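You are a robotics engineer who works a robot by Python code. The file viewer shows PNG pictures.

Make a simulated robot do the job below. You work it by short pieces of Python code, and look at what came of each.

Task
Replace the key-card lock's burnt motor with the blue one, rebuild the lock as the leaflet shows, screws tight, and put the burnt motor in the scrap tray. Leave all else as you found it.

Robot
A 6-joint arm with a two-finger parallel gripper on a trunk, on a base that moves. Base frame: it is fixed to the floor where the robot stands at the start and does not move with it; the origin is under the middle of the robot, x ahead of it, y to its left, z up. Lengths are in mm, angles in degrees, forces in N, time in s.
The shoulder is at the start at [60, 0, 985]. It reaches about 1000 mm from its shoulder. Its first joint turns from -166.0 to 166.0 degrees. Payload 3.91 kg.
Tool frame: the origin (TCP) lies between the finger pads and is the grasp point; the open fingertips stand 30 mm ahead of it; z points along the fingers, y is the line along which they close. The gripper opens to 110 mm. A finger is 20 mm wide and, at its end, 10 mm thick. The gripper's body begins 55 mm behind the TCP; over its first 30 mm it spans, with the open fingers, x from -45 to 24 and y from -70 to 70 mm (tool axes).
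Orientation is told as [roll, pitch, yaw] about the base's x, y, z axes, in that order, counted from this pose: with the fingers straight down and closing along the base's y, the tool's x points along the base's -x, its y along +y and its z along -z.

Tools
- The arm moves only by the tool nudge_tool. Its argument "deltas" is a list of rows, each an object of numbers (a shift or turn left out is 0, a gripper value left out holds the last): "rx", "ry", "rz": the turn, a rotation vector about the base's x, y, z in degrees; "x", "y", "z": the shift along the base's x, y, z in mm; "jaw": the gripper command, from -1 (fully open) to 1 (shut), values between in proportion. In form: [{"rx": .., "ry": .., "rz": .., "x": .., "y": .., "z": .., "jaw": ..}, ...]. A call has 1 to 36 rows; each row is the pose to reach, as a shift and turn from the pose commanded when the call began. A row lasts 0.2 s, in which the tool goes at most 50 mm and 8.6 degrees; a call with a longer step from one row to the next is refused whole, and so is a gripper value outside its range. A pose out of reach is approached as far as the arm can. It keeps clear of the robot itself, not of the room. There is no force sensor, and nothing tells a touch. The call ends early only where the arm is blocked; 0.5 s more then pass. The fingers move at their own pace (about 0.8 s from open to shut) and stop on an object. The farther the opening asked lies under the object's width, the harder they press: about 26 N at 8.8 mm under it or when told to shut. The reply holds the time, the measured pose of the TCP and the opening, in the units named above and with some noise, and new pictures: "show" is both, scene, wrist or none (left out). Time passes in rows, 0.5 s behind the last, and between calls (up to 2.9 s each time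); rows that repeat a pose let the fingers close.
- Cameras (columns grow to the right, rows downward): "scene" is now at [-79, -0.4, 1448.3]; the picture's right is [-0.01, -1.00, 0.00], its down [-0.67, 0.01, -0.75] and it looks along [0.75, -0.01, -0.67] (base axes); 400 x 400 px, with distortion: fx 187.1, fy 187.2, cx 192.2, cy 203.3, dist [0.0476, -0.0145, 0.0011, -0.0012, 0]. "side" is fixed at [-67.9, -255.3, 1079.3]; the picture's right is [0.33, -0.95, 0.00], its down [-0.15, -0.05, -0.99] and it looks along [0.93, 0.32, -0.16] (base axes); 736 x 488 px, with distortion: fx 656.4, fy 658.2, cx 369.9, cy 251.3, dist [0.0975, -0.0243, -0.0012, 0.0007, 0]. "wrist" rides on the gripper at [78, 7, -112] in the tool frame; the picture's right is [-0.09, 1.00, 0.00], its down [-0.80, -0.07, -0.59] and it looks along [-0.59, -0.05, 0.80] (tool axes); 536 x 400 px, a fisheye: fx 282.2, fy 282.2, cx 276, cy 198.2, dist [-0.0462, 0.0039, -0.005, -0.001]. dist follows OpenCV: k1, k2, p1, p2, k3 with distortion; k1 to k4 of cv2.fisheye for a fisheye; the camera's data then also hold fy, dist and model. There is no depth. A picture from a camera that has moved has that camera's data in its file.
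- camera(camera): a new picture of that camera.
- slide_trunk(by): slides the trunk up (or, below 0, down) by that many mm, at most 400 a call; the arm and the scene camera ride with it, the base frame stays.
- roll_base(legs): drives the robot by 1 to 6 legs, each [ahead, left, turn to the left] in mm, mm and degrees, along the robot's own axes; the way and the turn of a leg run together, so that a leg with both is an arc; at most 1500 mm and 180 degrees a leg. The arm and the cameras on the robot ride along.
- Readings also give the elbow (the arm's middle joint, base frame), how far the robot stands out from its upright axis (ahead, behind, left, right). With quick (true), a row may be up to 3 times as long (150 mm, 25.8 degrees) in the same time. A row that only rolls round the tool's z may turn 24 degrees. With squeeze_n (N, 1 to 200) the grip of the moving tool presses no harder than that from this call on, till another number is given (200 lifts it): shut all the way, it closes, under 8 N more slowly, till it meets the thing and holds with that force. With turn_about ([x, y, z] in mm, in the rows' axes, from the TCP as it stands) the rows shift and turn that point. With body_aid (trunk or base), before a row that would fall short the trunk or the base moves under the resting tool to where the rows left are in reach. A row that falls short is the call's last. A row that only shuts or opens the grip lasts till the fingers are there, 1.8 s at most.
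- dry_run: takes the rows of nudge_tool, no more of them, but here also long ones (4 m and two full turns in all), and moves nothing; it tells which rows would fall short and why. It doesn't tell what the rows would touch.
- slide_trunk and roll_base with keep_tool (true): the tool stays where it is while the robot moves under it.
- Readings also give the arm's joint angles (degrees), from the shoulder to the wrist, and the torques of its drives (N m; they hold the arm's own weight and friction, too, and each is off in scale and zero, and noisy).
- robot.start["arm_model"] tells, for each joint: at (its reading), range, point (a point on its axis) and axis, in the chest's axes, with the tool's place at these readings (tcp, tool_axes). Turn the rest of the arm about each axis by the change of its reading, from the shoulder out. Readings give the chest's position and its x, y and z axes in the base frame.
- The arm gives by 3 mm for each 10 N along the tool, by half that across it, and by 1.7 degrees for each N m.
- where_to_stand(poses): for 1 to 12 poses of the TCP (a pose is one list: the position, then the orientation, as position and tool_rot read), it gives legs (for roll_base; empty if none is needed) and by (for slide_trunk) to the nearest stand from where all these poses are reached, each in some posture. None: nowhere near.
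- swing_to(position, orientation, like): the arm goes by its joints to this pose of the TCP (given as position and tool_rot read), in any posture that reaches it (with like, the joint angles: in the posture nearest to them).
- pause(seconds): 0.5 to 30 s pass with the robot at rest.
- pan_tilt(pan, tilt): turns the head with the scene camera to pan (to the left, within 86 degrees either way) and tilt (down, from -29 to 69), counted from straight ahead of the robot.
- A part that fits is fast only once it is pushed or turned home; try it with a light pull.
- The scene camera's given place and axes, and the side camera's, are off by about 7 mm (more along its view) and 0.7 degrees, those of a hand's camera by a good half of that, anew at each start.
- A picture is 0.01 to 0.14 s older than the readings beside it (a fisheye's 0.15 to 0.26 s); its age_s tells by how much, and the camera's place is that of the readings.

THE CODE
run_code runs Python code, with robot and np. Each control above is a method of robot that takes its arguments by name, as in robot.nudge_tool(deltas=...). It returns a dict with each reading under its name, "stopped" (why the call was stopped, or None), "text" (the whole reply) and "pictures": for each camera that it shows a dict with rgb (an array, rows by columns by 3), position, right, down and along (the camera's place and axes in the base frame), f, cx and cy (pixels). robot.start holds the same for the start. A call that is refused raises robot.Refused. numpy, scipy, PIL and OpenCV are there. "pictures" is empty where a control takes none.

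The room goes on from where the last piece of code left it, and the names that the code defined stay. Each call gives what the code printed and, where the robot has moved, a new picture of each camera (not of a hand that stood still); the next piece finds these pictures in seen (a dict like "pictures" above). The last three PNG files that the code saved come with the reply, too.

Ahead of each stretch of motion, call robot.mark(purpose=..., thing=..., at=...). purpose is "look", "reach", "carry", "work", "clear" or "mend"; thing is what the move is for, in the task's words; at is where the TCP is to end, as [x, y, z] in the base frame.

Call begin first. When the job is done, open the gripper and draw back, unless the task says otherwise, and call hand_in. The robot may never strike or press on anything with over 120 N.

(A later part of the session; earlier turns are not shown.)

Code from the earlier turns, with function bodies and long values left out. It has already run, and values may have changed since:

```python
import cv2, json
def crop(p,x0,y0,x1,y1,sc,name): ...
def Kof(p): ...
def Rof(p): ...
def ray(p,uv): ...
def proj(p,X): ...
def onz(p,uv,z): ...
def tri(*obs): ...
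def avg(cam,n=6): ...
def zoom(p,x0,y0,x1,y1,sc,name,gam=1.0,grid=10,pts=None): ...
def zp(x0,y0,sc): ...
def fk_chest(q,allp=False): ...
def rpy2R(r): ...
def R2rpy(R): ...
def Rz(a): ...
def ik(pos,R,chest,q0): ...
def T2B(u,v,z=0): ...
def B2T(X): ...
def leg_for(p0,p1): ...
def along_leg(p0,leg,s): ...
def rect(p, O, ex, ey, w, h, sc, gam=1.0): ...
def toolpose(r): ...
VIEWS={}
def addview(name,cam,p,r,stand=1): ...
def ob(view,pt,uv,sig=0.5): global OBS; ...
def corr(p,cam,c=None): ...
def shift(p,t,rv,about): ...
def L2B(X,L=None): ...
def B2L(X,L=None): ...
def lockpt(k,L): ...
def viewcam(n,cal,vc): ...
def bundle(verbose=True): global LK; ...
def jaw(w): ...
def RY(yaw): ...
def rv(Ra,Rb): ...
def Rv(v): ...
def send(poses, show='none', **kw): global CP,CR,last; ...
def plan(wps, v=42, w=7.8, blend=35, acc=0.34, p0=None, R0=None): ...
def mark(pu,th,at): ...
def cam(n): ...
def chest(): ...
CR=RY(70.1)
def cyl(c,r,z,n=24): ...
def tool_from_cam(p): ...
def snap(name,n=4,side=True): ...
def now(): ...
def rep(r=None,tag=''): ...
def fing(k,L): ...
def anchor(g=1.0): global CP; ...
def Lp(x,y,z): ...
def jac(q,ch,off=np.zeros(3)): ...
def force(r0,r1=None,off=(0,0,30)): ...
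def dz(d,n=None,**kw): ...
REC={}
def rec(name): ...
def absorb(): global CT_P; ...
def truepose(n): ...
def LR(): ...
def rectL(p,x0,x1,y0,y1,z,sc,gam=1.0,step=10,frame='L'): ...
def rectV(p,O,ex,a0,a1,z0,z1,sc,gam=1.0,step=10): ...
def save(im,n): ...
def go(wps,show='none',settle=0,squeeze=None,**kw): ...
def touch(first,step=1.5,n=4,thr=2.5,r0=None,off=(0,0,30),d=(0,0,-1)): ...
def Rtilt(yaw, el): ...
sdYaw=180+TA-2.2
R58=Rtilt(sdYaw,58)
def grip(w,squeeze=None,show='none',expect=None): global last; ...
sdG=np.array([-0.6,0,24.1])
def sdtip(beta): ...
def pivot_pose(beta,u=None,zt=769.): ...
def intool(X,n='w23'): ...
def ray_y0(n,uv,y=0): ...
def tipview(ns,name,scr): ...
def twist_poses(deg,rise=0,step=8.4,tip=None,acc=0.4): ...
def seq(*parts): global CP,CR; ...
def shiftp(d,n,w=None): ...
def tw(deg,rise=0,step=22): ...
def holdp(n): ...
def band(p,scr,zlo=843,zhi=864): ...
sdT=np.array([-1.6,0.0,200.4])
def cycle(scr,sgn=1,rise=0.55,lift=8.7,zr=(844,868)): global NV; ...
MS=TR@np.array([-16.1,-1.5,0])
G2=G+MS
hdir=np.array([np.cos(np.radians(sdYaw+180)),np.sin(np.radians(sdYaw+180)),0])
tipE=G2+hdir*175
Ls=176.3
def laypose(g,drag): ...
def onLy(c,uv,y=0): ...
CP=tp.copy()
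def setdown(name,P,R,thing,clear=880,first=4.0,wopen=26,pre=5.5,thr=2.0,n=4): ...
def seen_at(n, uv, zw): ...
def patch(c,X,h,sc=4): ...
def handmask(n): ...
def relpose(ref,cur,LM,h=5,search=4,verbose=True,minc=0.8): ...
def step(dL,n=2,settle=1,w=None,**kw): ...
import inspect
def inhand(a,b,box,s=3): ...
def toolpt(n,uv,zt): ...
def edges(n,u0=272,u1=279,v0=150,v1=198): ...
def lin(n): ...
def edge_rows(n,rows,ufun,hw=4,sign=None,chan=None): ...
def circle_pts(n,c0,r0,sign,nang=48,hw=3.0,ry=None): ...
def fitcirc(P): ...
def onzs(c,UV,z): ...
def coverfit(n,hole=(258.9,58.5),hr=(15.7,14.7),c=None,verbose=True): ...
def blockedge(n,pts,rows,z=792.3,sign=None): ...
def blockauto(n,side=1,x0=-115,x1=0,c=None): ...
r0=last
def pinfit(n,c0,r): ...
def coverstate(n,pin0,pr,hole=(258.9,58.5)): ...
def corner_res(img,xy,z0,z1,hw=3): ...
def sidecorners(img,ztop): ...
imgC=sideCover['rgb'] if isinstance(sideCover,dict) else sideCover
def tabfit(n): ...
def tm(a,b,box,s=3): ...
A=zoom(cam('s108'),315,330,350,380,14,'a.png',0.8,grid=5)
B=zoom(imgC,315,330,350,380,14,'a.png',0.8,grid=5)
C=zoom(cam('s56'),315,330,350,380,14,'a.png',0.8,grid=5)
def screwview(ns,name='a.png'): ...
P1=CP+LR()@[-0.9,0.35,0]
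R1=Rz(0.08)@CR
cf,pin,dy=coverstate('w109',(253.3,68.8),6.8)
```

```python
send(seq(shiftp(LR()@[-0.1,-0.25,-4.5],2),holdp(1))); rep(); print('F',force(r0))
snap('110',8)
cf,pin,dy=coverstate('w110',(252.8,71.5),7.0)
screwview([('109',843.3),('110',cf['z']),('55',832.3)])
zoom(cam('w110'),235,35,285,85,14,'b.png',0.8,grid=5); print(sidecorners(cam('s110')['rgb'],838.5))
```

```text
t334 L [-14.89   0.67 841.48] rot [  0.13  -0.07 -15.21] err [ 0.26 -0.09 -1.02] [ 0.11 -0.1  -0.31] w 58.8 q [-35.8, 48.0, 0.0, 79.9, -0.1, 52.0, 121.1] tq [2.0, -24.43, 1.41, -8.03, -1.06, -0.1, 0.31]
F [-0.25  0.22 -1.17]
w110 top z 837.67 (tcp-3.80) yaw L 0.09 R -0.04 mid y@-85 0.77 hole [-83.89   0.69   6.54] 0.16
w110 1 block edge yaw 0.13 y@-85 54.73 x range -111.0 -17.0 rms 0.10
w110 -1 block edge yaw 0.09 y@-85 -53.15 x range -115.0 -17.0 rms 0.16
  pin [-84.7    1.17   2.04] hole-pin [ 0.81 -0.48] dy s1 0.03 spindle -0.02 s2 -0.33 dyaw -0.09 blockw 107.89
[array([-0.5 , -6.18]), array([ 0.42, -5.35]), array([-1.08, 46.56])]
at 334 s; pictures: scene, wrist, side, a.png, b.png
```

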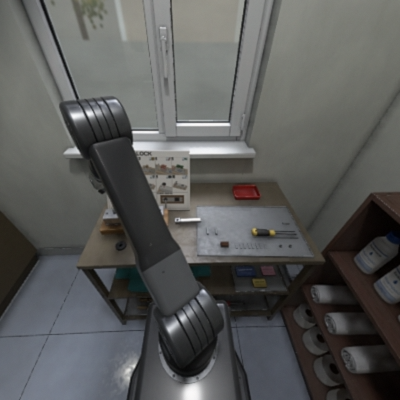

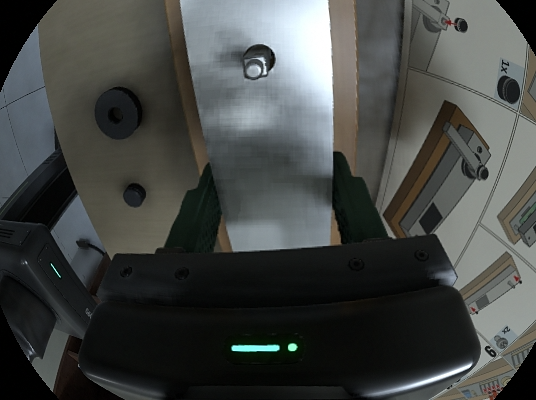

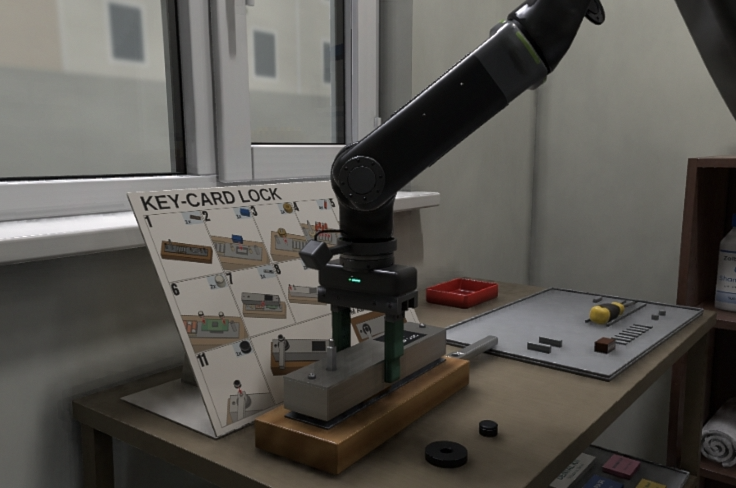

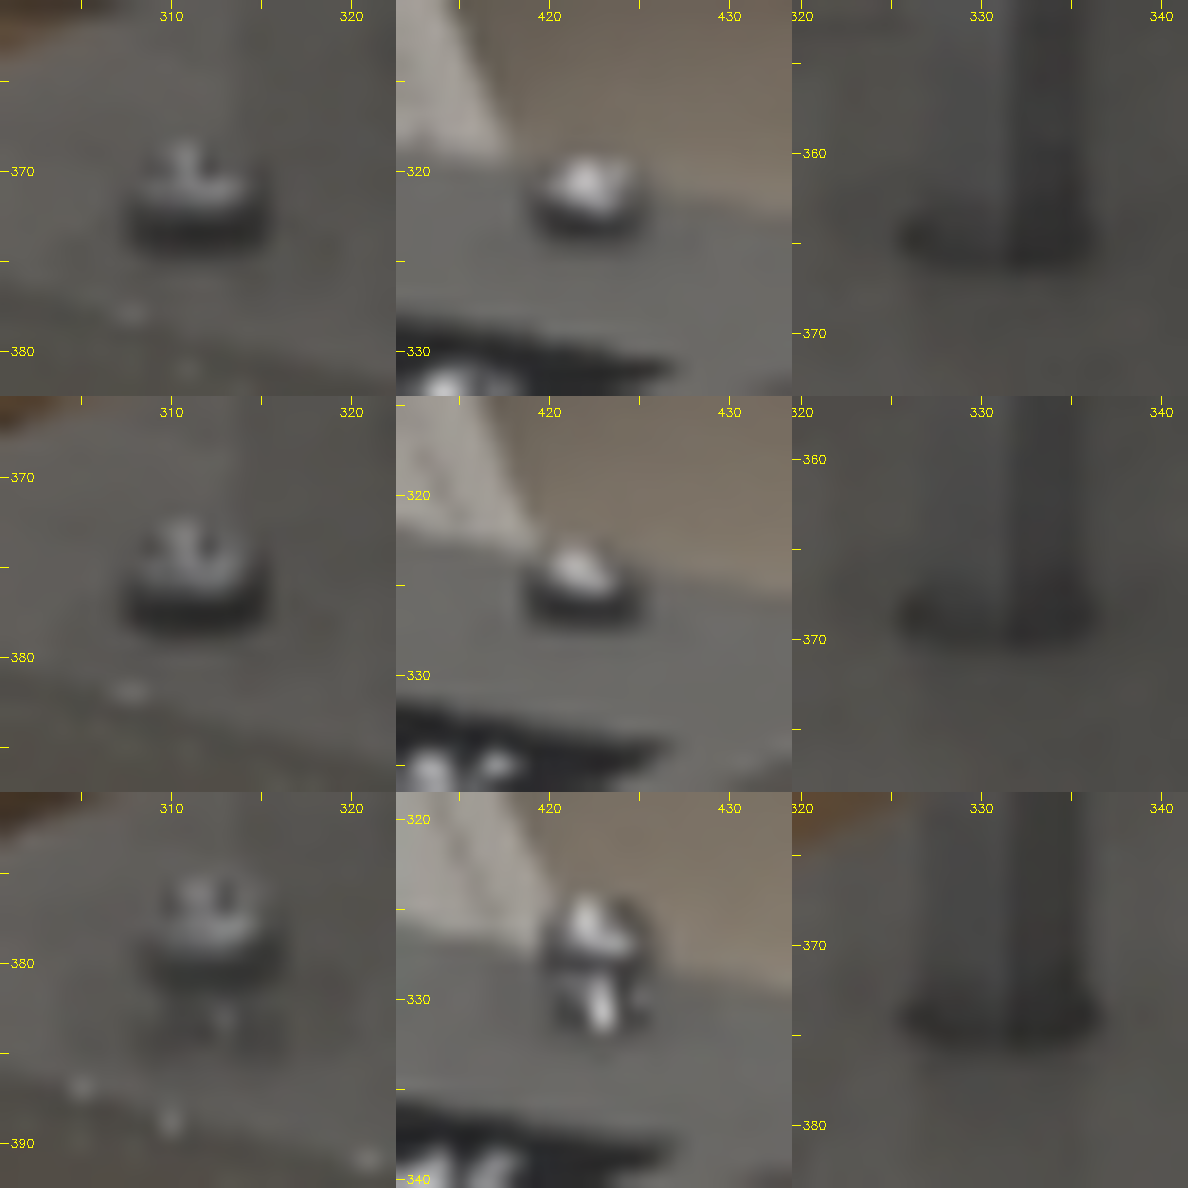

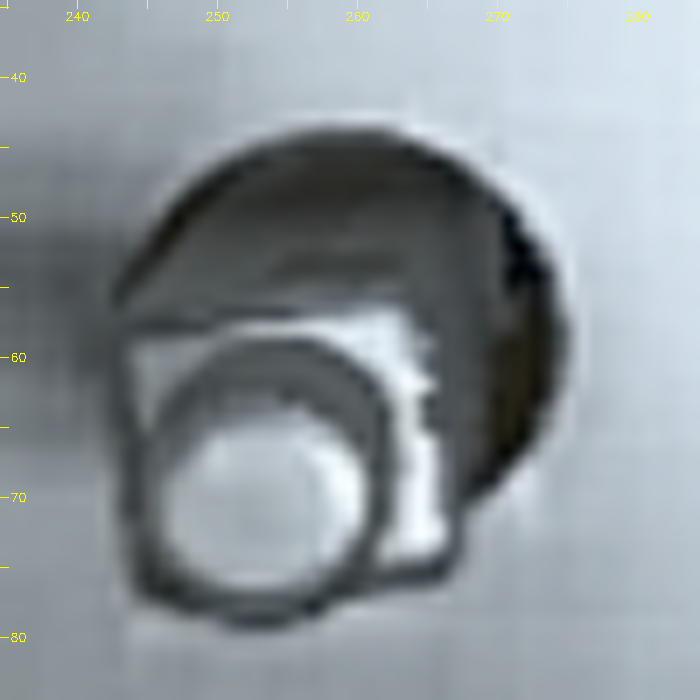

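```python
last=robot.pause(seconds=0.6); rep()
snap('111',8)
cf,pin,dy=coverstate('w111',(253.0,70.3),7.0)
print(sidecorners(cam('s111')['rgb'],838.5))
screwview([('110',837.7),('111',837.7),('55',832.3)])
print(tm(cam('w110')['rgb'],cam('w111')['rgb'],(243,56,268,80)), tm(cam('w110')['rgb'],cam('w111')['rgb'],(90,85,148,142)))
```

```text
t335 L [-14.88   0.59 841.73] rot [  0.16  -0.11 -15.23] err [ 0.25 -0.18 -0.77] [ 0.13 -0.15 -0.32] w 58.8 q [-35.8, 48.0, 0.0, 79.9, -0.2, 52.0, 121.2] tq [2.3, -25.07, 1.16, -7.76, -1.01, -0.15, 0.21]
w111 top z 837.89 (tcp-3.84) yaw L 0.10 R -0.04 mid y@-85 0.71 hole [-83.87   0.59   6.56] 0.13
w111 1 block edge yaw 0.02 y@-85 54.78 x range -110.0 -17.0 rms 0.10
w111 -1 block edge yaw 0.03 y@-85 -54.75 x range -116.0 -17.0 rms 0.16
  pin [-84.64   0.54   2.05] hole-pin [0.77 0.05] dy s1 0.69 spindle 0.69 s2 0.71 dyaw 0.01 blockw 109.53
[array([-0.55, -6.16]), array([ 0.43, -5.53]), array([-1.11, 47.54])]
(-2.625, 1.0, 0.942) (-2.0, 0.75, 0.986)
at 335 s; pictures: scene, wrist, side, a.png
```

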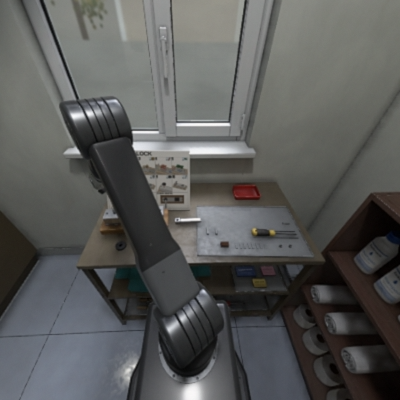

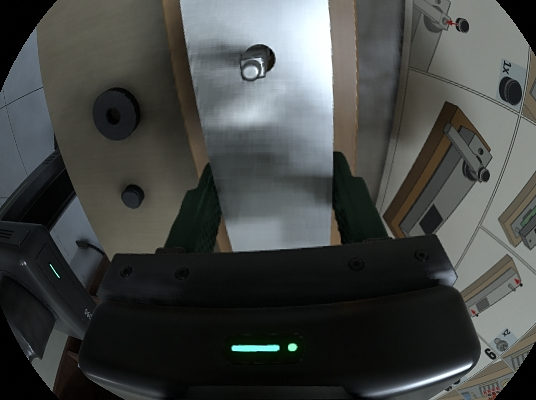

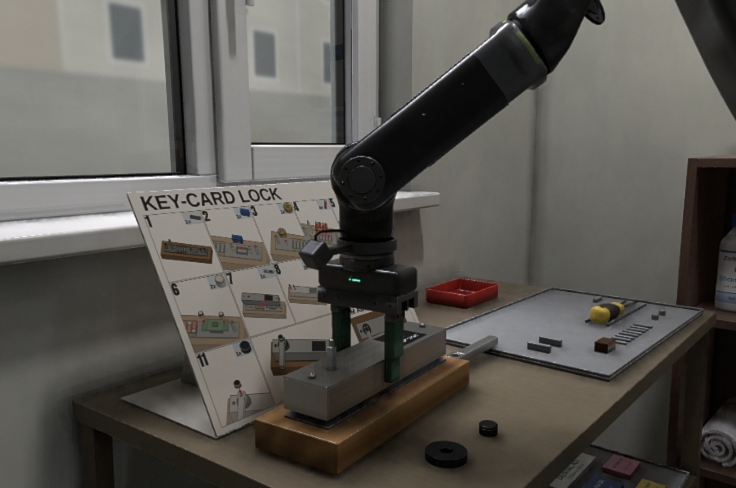

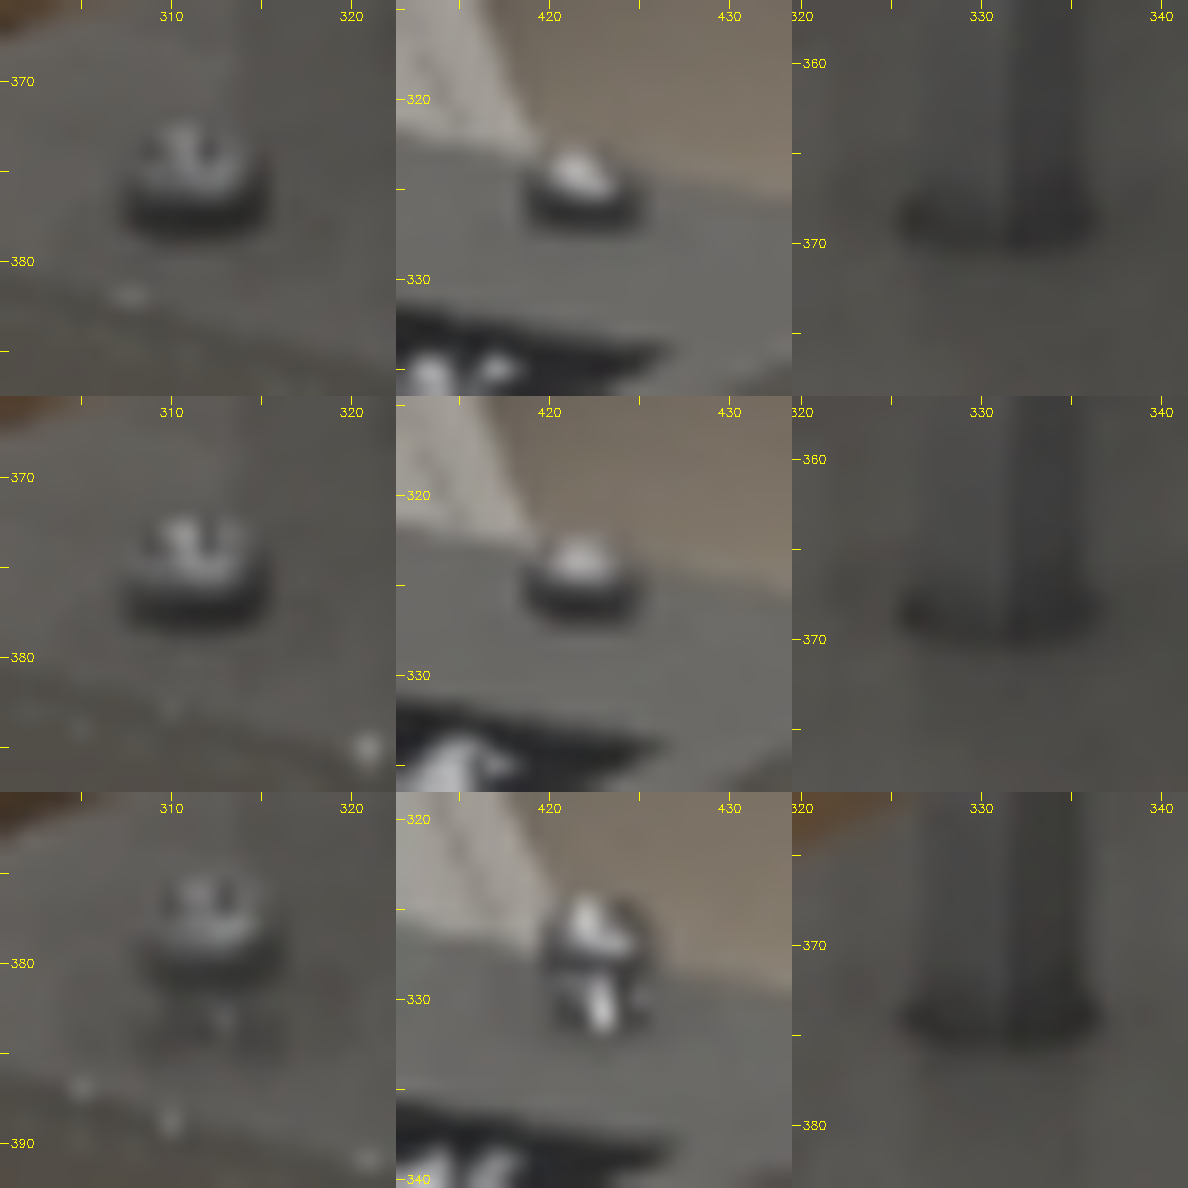

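```python
cf,pin,dy=coverstate('w111',(250.4,71.3),7.0)
send(seq(shiftp(LR()@[-0.1,-0.8,-0.5],1),shiftp([0,0,-1.7],1),holdp(3))); rep(); print('F',force(r0))
snap('112',8)
cf,pin,dy=coverstate('w112',(252,72),7.2)
print(sidecorners(cam('s112')['rgb'],836))
screwview([('111',837.7),('112',835.7),('55',832.3)])
zoom(cam('w112'),235,35,285,85,14,'b.png',0.8,grid=5)
```

```text
w111 top z 837.89 (tcp-3.84) yaw L 0.10 R -0.04 mid y@-85 0.71 hole [-83.87   0.59   6.56] 0.13
w111 1 block edge yaw 0.02 y@-85 54.78 x range -110.0 -17.0 rms 0.10
w111 -1 block edge yaw 0.03 y@-85 -54.75 x range -116.0 -17.0 rms 0.16
  pin [-84.48   0.18   2.08] hole-pin [0.61 0.41] dy s1 0.69 spindle 0.69 s2 0.71 dyaw 0.01 blockw 109.53
 t336 L [-14.71  -0.9  840.42] rot [  0.03  -0.16 -15.16] err [ 0.32 -0.91  0.12] [-0.01 -0.17 -0.25] w 58.8 q [-35.9, 48.1, 0.0, 80.2, -0.2, 51.6, 121.2] tq [1.98, -25.06, 0.76, -7.7, -1.21, 0.08, 0.32]
F [-0.68  1.08 -2.57]
w112 top z 836.51 (tcp-3.92) yaw L 0.11 R 0.06 mid y@-85 -0.92 hole [-83.63  -1.03   6.6 ] 0.16
w112 1 block edge yaw 0.10 y@-85 54.85 x range -110.0 -17.0 rms 0.09
w112 -1 block edge yaw 0.06 y@-85 -55.52 x range -116.0 -16.0 rms 0.15
  pin [-84.32  -0.43   2.06] hole-pin [ 0.69 -0.61] dy s1 -0.59 spindle -0.59 s2 -0.56 dyaw 0.01 blockw 110.38
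[array([ 0.57, -7.46]), array([ 1.4 , -5.15]), array([-0.12, 38.41])]
at 336 s; pictures: scene, wrist, side, a.png, b.png
```

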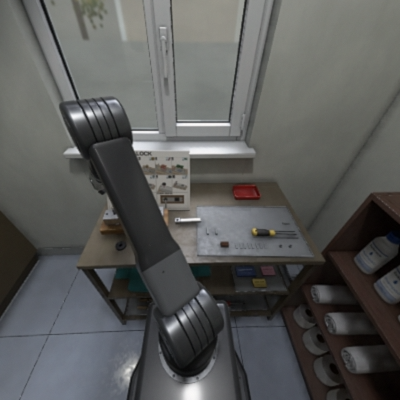

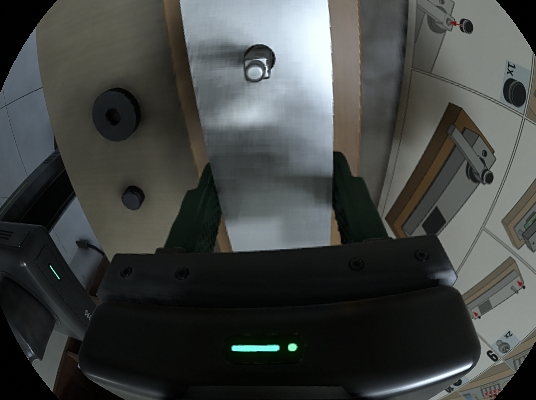

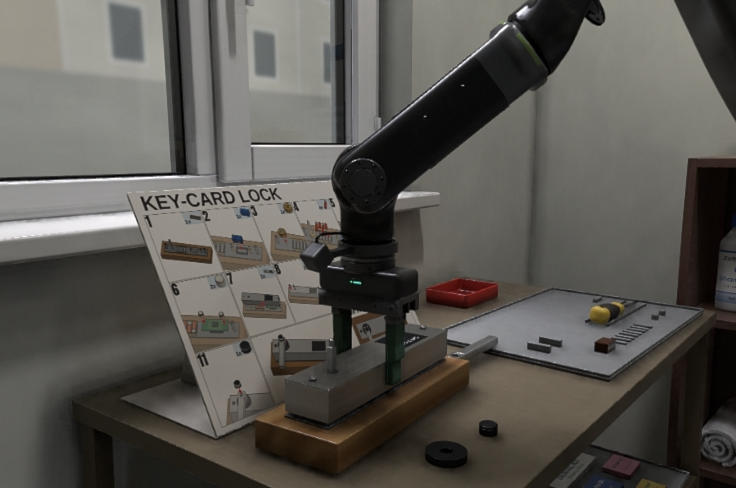

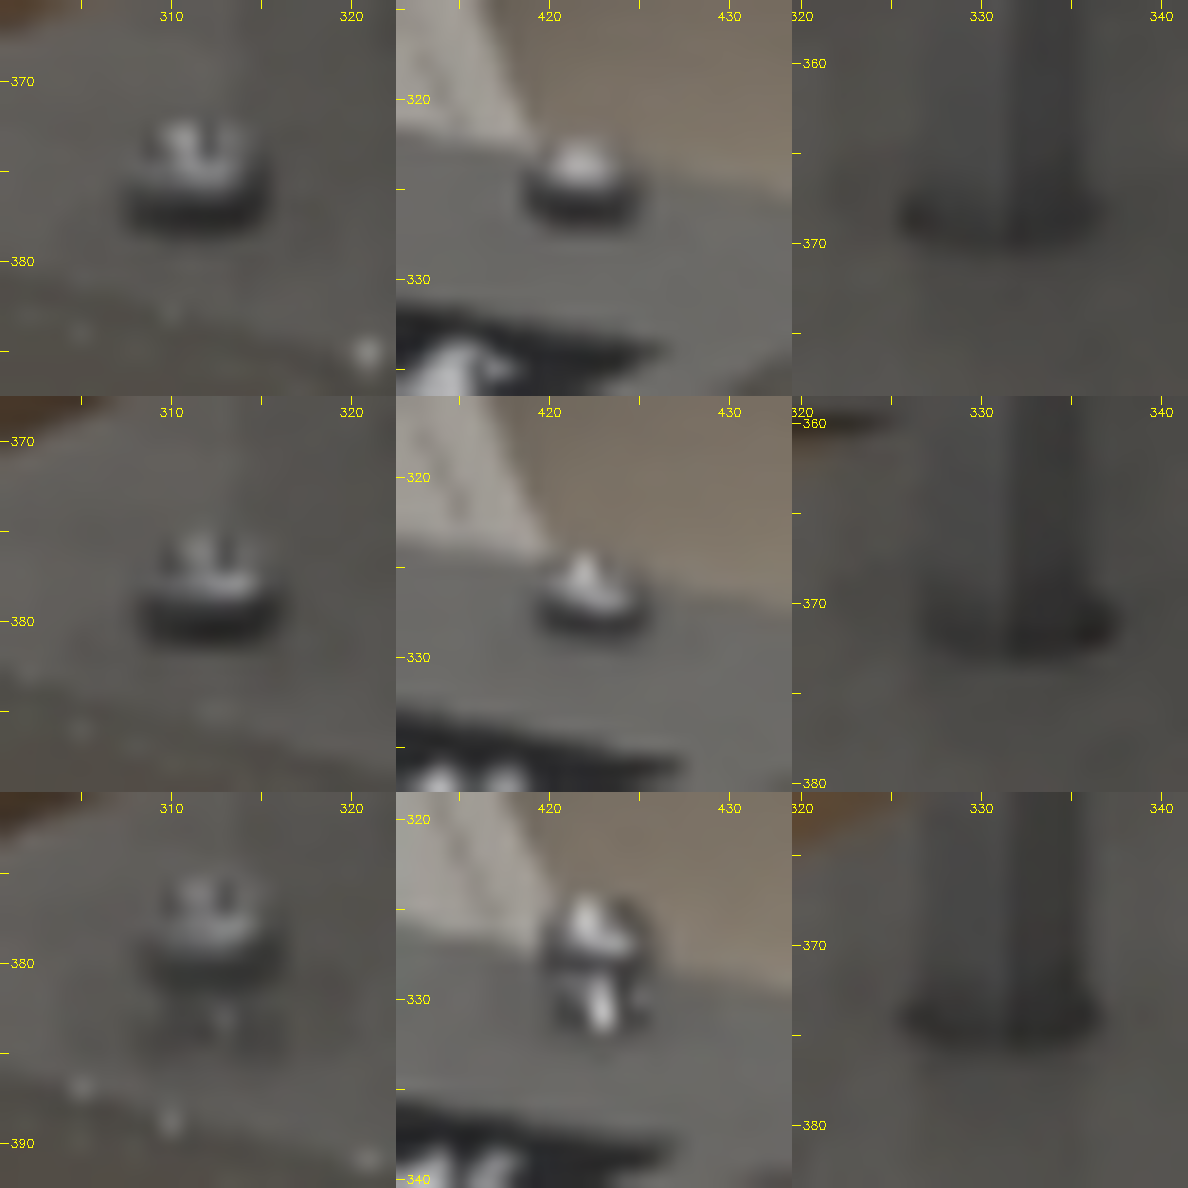

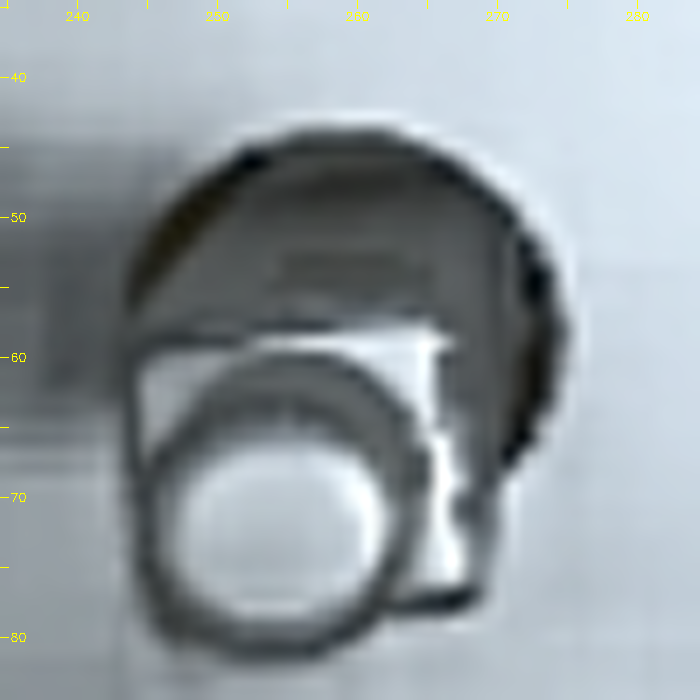

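```python
r1=last
send(seq(shiftp(LR()@[-0.45,0.3,-4.0],2),holdp(3))); rep(); print('F',force(r0),force(r1))
snap('113',8)
cf,pin,dy=coverstate('w113',(253.5,74.3),7.4)
print(sidecorners(cam('s113')['rgb'],832.3))
screwview([('113',832.3),('55',832.3)])
A=zoom(cam('s113'),270,310,470,450,6,'b.png',0.8); B=zoom(imgC,270,310,470,450,6,'b.png',0.8); save(np.vstack([A,B]),'b.png')
```

```text
t337 L [-15.94  -0.88 836.25] rot [  0.05  -0.19 -15.22] err [-0.5  -0.97 -0.05] [-0.   -0.2  -0.31] w 58.7 q [-35.9, 48.6, 0.0, 80.0, -0.2, 51.3, 121.3] tq [1.8, -22.69, 0.71, -7.77, -0.77, -0.16, 0.07]
F [ 0.39 -0.16  2.04] [ 1.07 -1.24  4.62]
w113 top z 832.30 (tcp-3.96) yaw L 0.06 R 0.01 mid y@-85 -0.82 hole [-85.1   -0.77   6.41] 0.23
w113 1 block edge yaw 0.15 y@-85 53.86 x range -111.0 -16.0 rms 0.10
w113 -1 block edge yaw 0.14 y@-85 -55.82 x range -116.0 -17.0 rms 0.14
  pin [-85.42  -0.25   2.05] hole-pin [ 0.32 -0.51] dy s1 0.22 spindle 0.16 s2 -0.21 dyaw -0.10 blockw 109.68
[array([-0.33, -6.76]), array([ 0.64, -3.67]), array([-0.5, 18.3])]
at 337 s; pictures: scene, wrist, side, a.png, b.png
```

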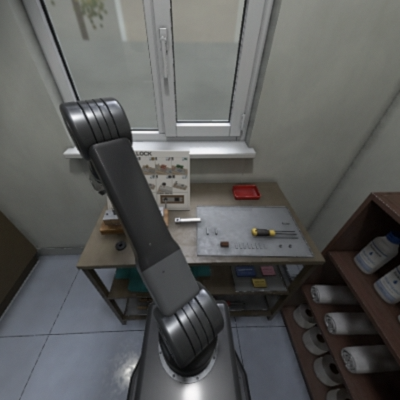

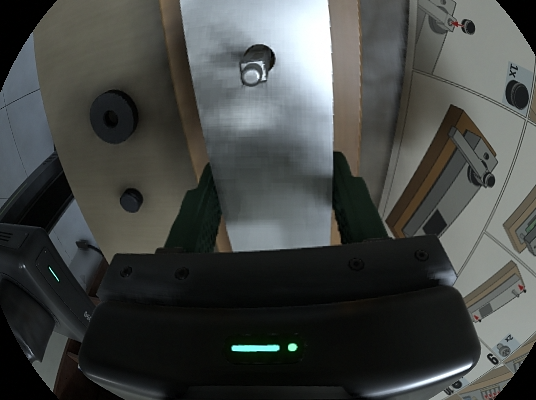

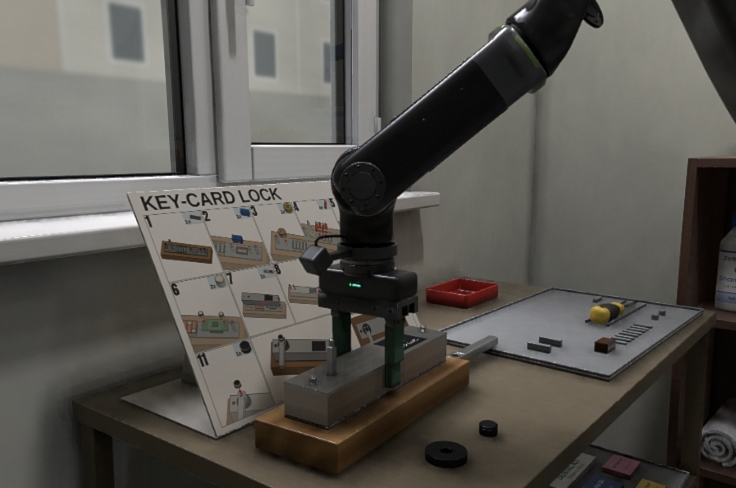

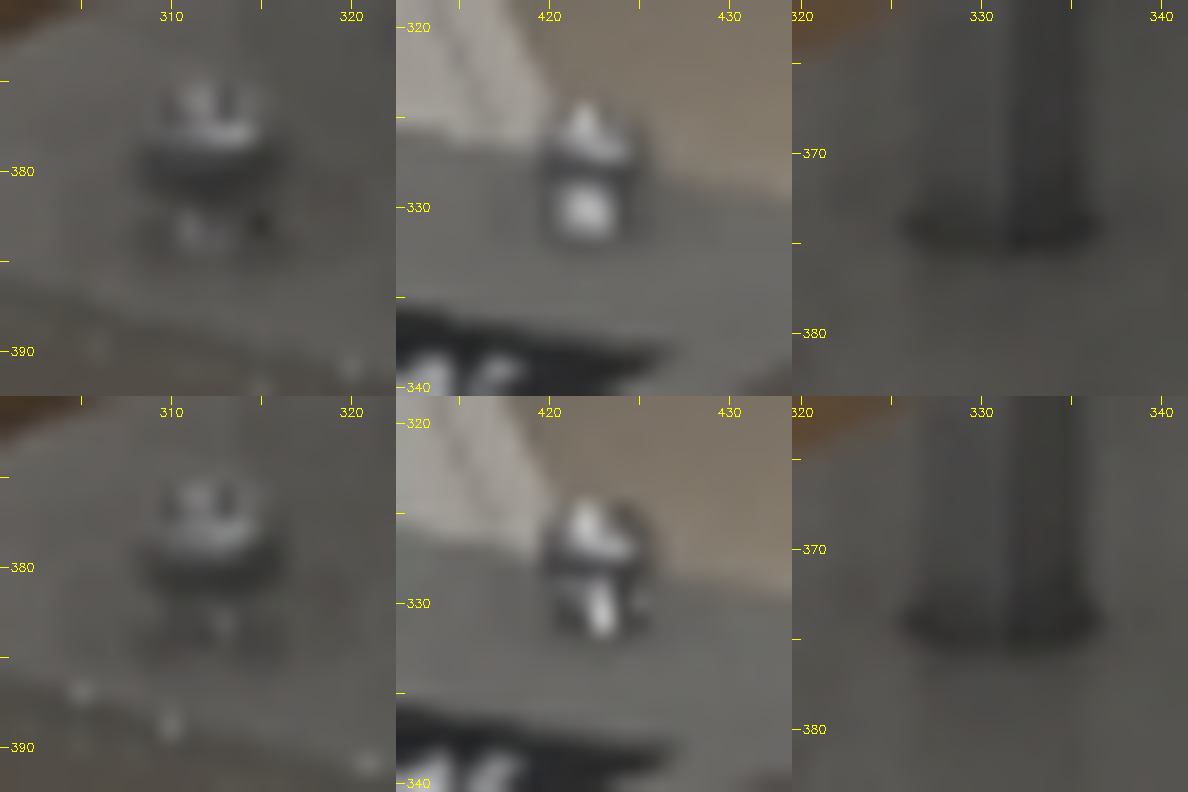

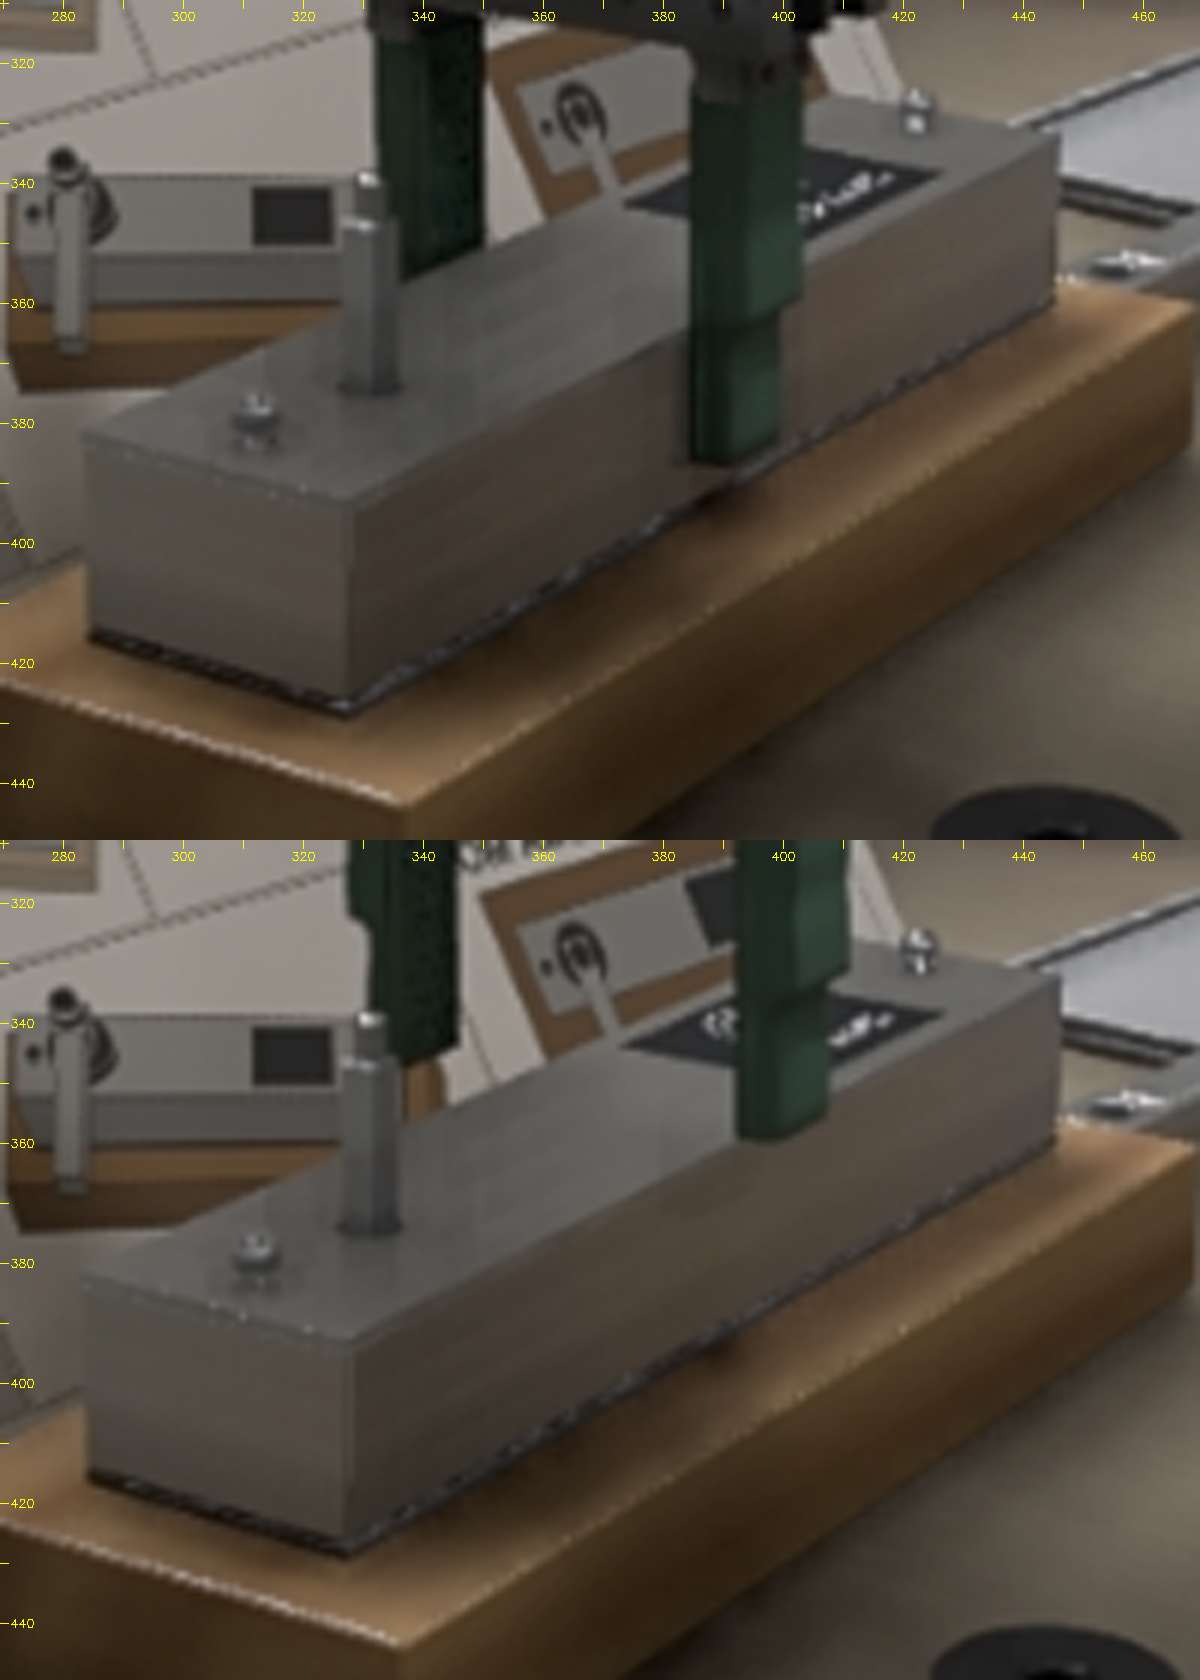

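```python
rec('cover_back')
print('sdtip',sdtip,B2T(sdtip) if np.size(sdtip)==3 else '')
print('sdG',sdG,'sdYaw',sdYaw,'G2',G2,B2T(G2),'tipE',tipE,B2T(tipE),'hdir',hdir,'Ls',Ls,'MS',MS,'sdT',sdT)
print('R58',R58)
for k in('sd_pick','sd_down'):
    v=REC[k]; print(k,B2T(v['CP']),B2T(v['CP']+v['CR']@sdG),v['r']['joint angles'])
print([ (j['at'],j['range']) for j in robot.start['arm_model']['joints']] if 'joints' in robot.start['arm_model'] else robot.start['arm_model'])
print(sorted([k for k in VIEWS if k[0]=='w' and k[1:].isdigit()],key=lambda k:int(k[1:])))
for i in range(17,56):
    k='w%d'%i
    if k in VIEWS: p,R=truepose(k); print(k,B2T(p).round(1),np.round(R2rpy(R),1))
```

```text
sdtip <function sdtip at 0x7f86983ab7e0> 
sdG [-0.6  0.  24.1] sdYaw 158.60000000000002 G2 [1156.86 -279.38  780.3 ] [753.9 121.3 780.3] tipE [1319.79 -343.23  765.  ] [928.77 114.58 765.  ] hdir [ 0.93 -0.36  0.  ] Ls 176.3 MS [-15.7    3.88   0.  ] sdT [ -1.6   0.  200.4]
R58 [[ 0.79 -0.36  0.49]
 [-0.31 -0.93 -0.19]
 [ 0.53  0.   -0.85]]
sd_pick [757.75 121.87 800.76] [770.  121.4 780. ] [24.2, 50.2, 0.0, 105.0, -70.3, 31.4, -48.9]
sd_down [742.06 121.75 801.09] [754.32 121.28 780.34] [22.7, 49.4, 0.0, 107.2, -72.4, 31.4, -45.2]
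{'at': [-32.55, 24.95, 0.0, 84.8, 0.0, 70.25, 32.56], 'range': [[-164.0, 164.0], [-84.0, 118.0], [0.0, 0.0], [2.0, 152.0], [-164.0, 164.0], [-115.0, 115.0], [-172.0, 172.0]], 'point': [[59.4, -0.6, -179.8], [59.3, -0.7, 0.2], [105.1, 28.5, 117.2], [173.7, 72.3, 411.3], [250.9, 121.6, 325.4], [480.2, 190.7, 242.8], [480.2, 190.8, 172.8]], 'axis': [[0.0007, 0.0007, -1.0], [-0.5381, 0.8429, 0.0002], [0.0, 0.0, 0.0], [-0.5381, 0.8429, 0.0002], [0.7935, 0.5067, -0.337], [-0.5381, 0.8429, 0.0001], [0.0008, 0.0007, -1.0]], 'slides': [False, False, False, False, False, False, False], 'tcp': [480.3, 190.9, 37.8], 'tool_axes': [[-1.0, 0.0001, -0.0008], [0.0001, 1.0, 0.0007], [0.0008, 0.0007, -1.0]]}
['w0', 'w1', 'w2', 'w3', 'w4', 'w5', 'w6', 'w7', 'w8', 'w9', 'w10', 'w11', 'w12', 'w13', 'w14', 'w15', 'w16', 'w17', 'w18', 'w19', 'w20', 'w21', 'w22', 'w23', 'w24', 'w25', 'w26', 'w27', 'w28', 'w29', 'w30', 'w31', 'w32', 'w33', 'w34', 'w35', 'w36', 'w37', 'w38', 'w39', 'w40', 'w41', 'w42', 'w43', 'w44', 'w45', 'w46', 'w47', 'w48', 'w49', 'w50', 'w51', 'w52', 'w53', 'w54', 'w55', 'w56', 'w57', 'w58', 'w59', 'w60', 'w61', 'w62', 'w63', 'w64', 'w65', 'w66', 'w67', 'w68', 'w69', 'w70', 'w71', 'w72', 'w73', 'w74', 'w75', 'w76', 'w77', 'w78', 'w79', 'w80', 'w81', 'w82', 'w83', 'w84', 'w85', 'w86', 'w87', 'w88', 'w89', 'w90', 'w91', 'w92', 'w93', 'w94', 'w95', 'w96', 'w97', 'w98', 'w99', 'w100', 'w101', 'w102', 'w103', 'w104', 'w105', 'w106', 'w107', 'w108', 'w109', 'w110', 'w111', 'w112', 'w113']
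w17 [147.4  74.8 791.7] [  0.1   0.3 164.9]
w18 [728.3 121.4 845.7] [  0.3  45.1 159.5]
w19 [758.1 124.9 803.5] [ -0.   32.2 158.4]
w20 [759.2 124.9 801.5] [  0.5  31.9 158.7]
w21 [758.  126.9 845.5] [ -0.1  31.8 158.5]
w22 [737.2 137.5 886.8] [ -0.1   0.3 -21.3]
w23 [626.  140.3 958.3] [  0.3  -0.3 -21.5]
w24 [579.8 141.8 965.3] [  0.3  -0.  -21.4]
w25 [573.5 142.  965.1] [  0.2  -0.1 -21.5]
w26 [ 310.9  210.3 1037.3] [ -0.1   0.2 -61.8]
w27 [ 310.4  210.5 1038.2] [ -0.1  -0.1 -61.7]
w28 [ 308.7  209.8 1035.2] [  0.1   0.3 -61.7]
w29 [ 310.9  206.9 1034.2] [0.3 0.  7.8]
w30 [ 310.   210.7 1035.2] [  -0.3    0.2 -102. ]
w31 [ 309.2  209.7 1039.8] [ -0.1  -0.  -12. ]
w32 [ 310.1  211.6 1035.1] [  -0.2    0.3 -102.2]
w33 [ 310.6  207.8 1038.7] [ -0.1   0.1 -12.1]
w34 [ 310.9  211.5 1036. ] [  -0.3    0.2 -102.1]
w35 [ 307.8  209.6 1039.6] [  0.2   0.  -12.1]
w36 [ 310.9  211.2 1035.7] [  -0.2    0.1 -102.1]
w37 [ 311.1  207.7 1040.6] [  0.3   0.1 -11.9]
w38 [ 310.   211.  1036.8] [  -0.1    0.2 -102. ]
w39 [ 308.6  207.4 1039.7] [ -0.1   0.1 -11.9]
w40 [ 311.1  211.4 1038.1] [  -0.1    0.3 -102.1]
w41 [ 310.1  211.5 1042.8] [   0.    -0.3 -102.1]
w42 [ 309.6  211.9 1037. ] [   0.3    0.1 -102.2]
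w43 [  74.2  194.  1040.6] [  0.1  -0.  -44.9]
w44 [  73.6  194.4 1035.7] [  0.1  -0.1 -44.9]
w45 [  73.7  194.8 1036.4] [  0.5   0.1 -80. ]
w46 [  72.9  194.5 1035.3] [  0.3   0.2 -80.2]
w47 [  74.2  194.8 1037.2] [  0.3   0.2 -80.1]
w48 [  72.5  194.9 1036.6] [  0.3   0.1 -80.1]
w49 [  73.1  196.  1036.9] [  0.2   0.1 -80. ]
w50 [  73.   194.5 1037.7] [  0.7   0.2 -80.2]
w51 [836.1 119.1 945.7] [  0.   31.7 158.7]
w52 [742.  123.1 810.4] [  0.4  32.2 159. ]
w53 [742.2 122.2 802.2] [  0.2  32.1 158.8]
w54 [742.6 120.4 802. ] [  0.1  32.3 158.7]
w55 [177.7 199.7 869.7] [ -0.3   0.  -15. ]
at 337 s; pictures: none, as the robot has not moved
```

```python
mark('clear','cover',CP+[0,0,45])
grip(74)
Pg=REC['sd_down']['CP'].copy(); Pg[2]=800.8
Ppre=Pg-R58[:,2]*32
mark('reach','screwdriver',Pg)
go([(CP+[0,0,50],CR,None,20),(T2B(330,170,915),RY(45),60,45),(T2B(560,130,905),Rtilt(130,75),46,45),(Pg-R58[:,2]*75,R58,46,40),(Ppre,R58,46,16)],blend=25,settle=3)
snap('114',6)
save(np.hstack([cam('w114')['rgb'],cam('w54')['rgb']]),'a.png')
screwview([('114',832.3),('55',832.3)],'b.png')
```

```text
t338 L [-15.1    0.18 836.05] rot [ -0.02  -0.33 -14.68] err [ 0.59 -0.17 -0.25] [-0.1  -0.31  0.23] w 73.9 q [-35.9, 48.7, 0.0, 80.0, -0.2, 51.4, 120.8] tq [1.68, -23.16, 1.25, -6.13, -0.75, -0.14, 0.12]
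 t345 L [ 524.01 -114.63  828.29] rot [  0.32  31.92 158.53] err [-0.96  1.09  0.36] [-0.22  0.17 -0.24] w 45.9 q [19.5, 45.7, 0.0, 107.7, -64.8, 33.9, -50.3] tq [1.64, -19.49, 1.24, -3.89, -0.47, 0.39, 0.16]
at 345 s; pictures: scene, wrist, side, a.png, b.png
```

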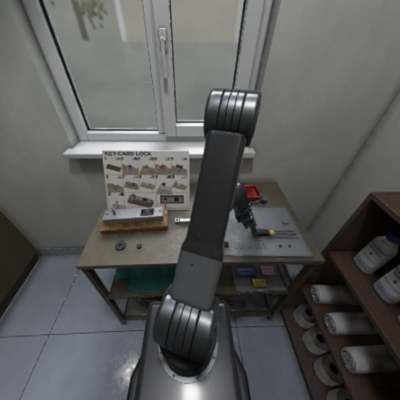

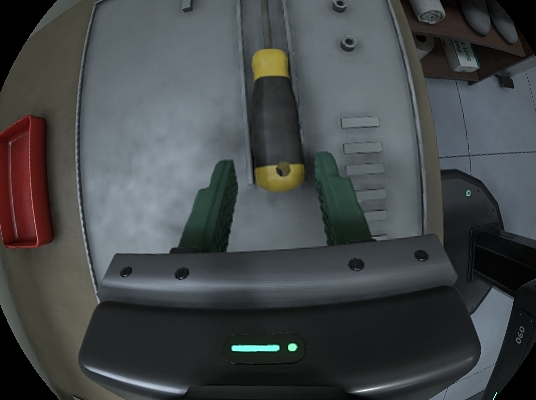

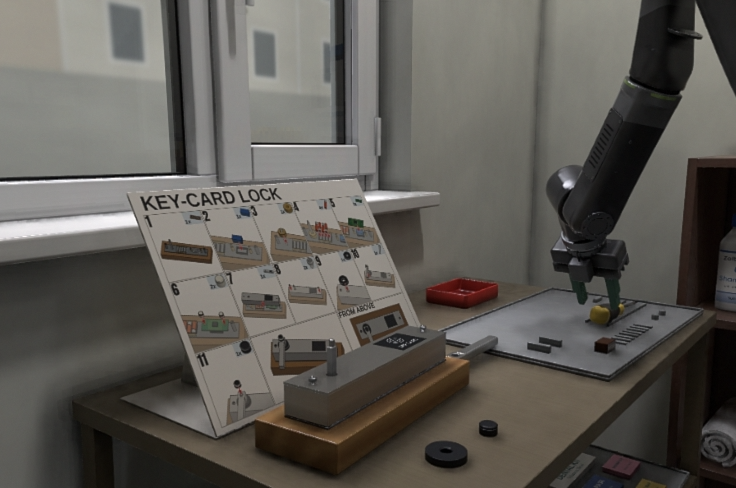

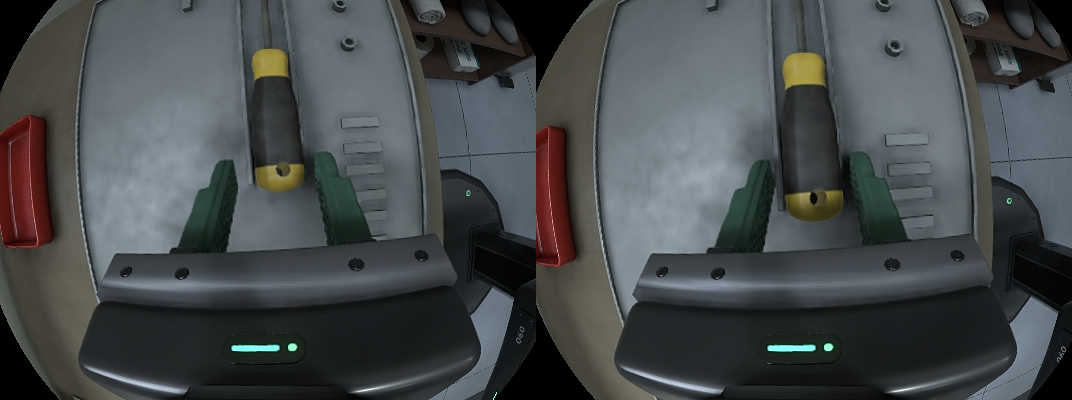

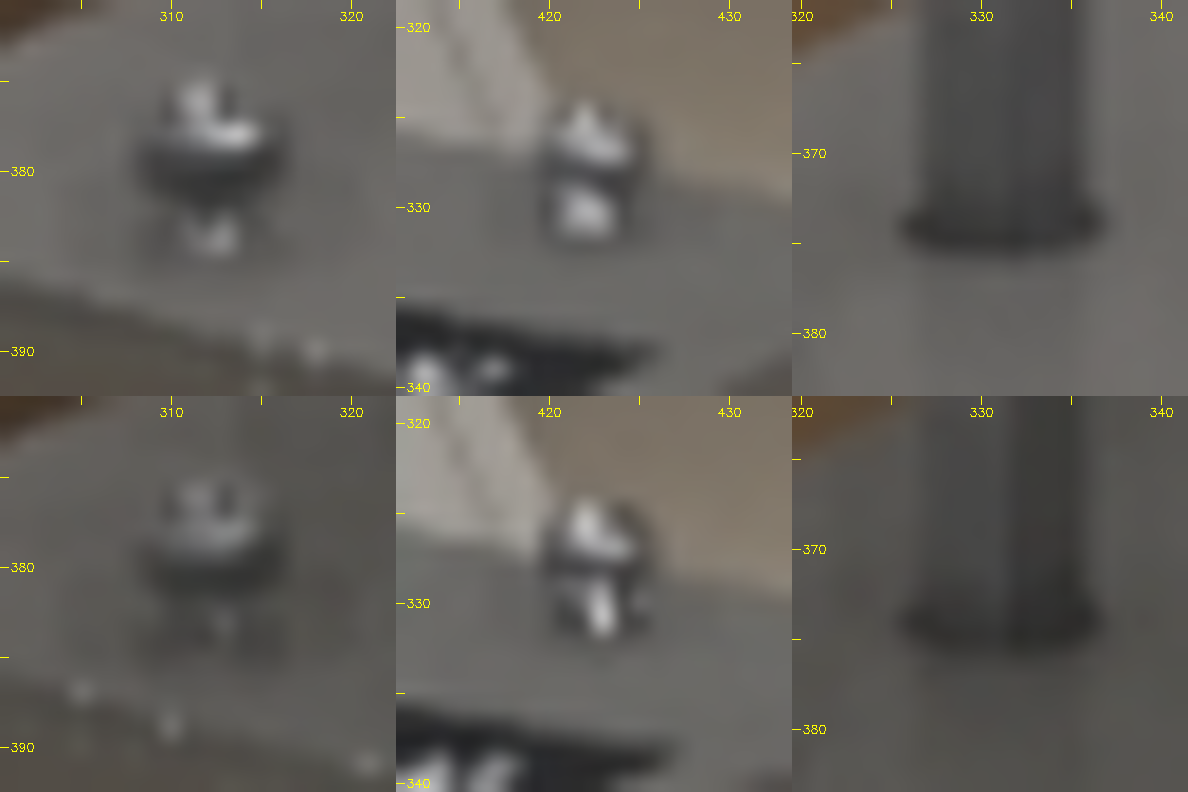

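```python
go([(Pg-R58[:,2]*10,R58,46,14),(Pg,R58,46,7)],blend=4,settle=1)
grip(0,200,expect=32); rec('sd_pick2')
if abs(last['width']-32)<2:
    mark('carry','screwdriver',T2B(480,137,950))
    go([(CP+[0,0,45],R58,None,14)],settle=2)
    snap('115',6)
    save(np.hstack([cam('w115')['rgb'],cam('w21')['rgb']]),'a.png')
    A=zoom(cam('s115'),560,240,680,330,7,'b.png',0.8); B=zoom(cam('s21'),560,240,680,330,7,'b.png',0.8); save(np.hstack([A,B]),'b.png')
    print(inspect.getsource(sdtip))
```

```text
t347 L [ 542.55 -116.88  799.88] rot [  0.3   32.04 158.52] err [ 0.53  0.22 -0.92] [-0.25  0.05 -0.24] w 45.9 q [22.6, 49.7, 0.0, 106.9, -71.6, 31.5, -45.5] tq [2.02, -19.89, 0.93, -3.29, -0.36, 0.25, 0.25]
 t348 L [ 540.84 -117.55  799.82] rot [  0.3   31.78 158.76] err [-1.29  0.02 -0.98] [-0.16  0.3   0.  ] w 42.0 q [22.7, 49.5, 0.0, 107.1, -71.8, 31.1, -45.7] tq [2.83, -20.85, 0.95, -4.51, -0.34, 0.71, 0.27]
at 348 s; pictures: scene, wrist, side
```

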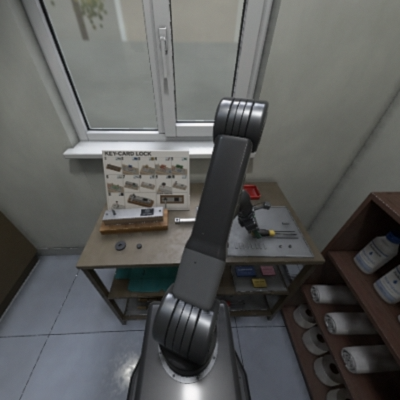

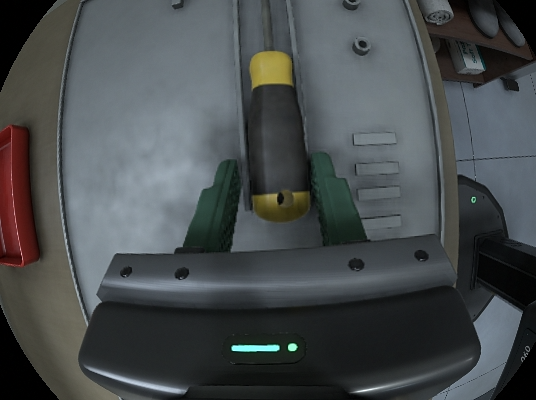

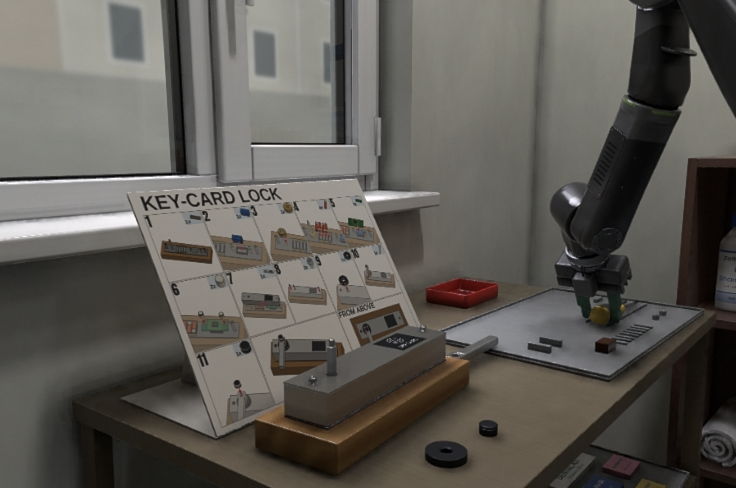

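```python
last=robot.pause(seconds=0.5); rep()
snap('115',6)
ims=[zoom(cam(n),200,100,360,260,4,'a.png',0.8) for n in ('w115','w19','w20')]; ims2=[zoom(cam(n),200,100,360,260,4,'a.png',0.8) for n in ('w21','w53','w54')]
save(np.vstack([np.hstack(ims),np.hstack(ims2)]),'a.png')
ims=[zoom(cam(n),570,285,640,335,9,'b.png',0.7) for n in ('s115','s20','s53') if n in VIEWS]; save(np.hstack(ims),'b.png')
for n in ('w19','w20','w21','w53','w54'): print(n,VIEWS[n].keys() if n=='w19' else '', VIEWS[n].get('r',{}).get('width') if isinstance(VIEWS[n].get('r',{}),dict) else '')
```

```text
t349 L [ 540.92 -117.53  799.82] rot [  0.3   31.77 158.76] err [-1.2   0.02 -0.98] [-0.16  0.3   0.  ] w 42.0 q [22.7, 49.5, 0.0, 107.1, -71.8, 31.1, -45.8] tq [2.8, -20.89, 0.96, -4.27, -0.32, 0.75, 0.31]
w19 dict_keys(['cam', 'p', 'tp', 'stand', 'q', 'w']) None
w20  None
w21  None
w53  None
w54  None
at 349 s; pictures: scene, wrist, side, a.png, b.png
```

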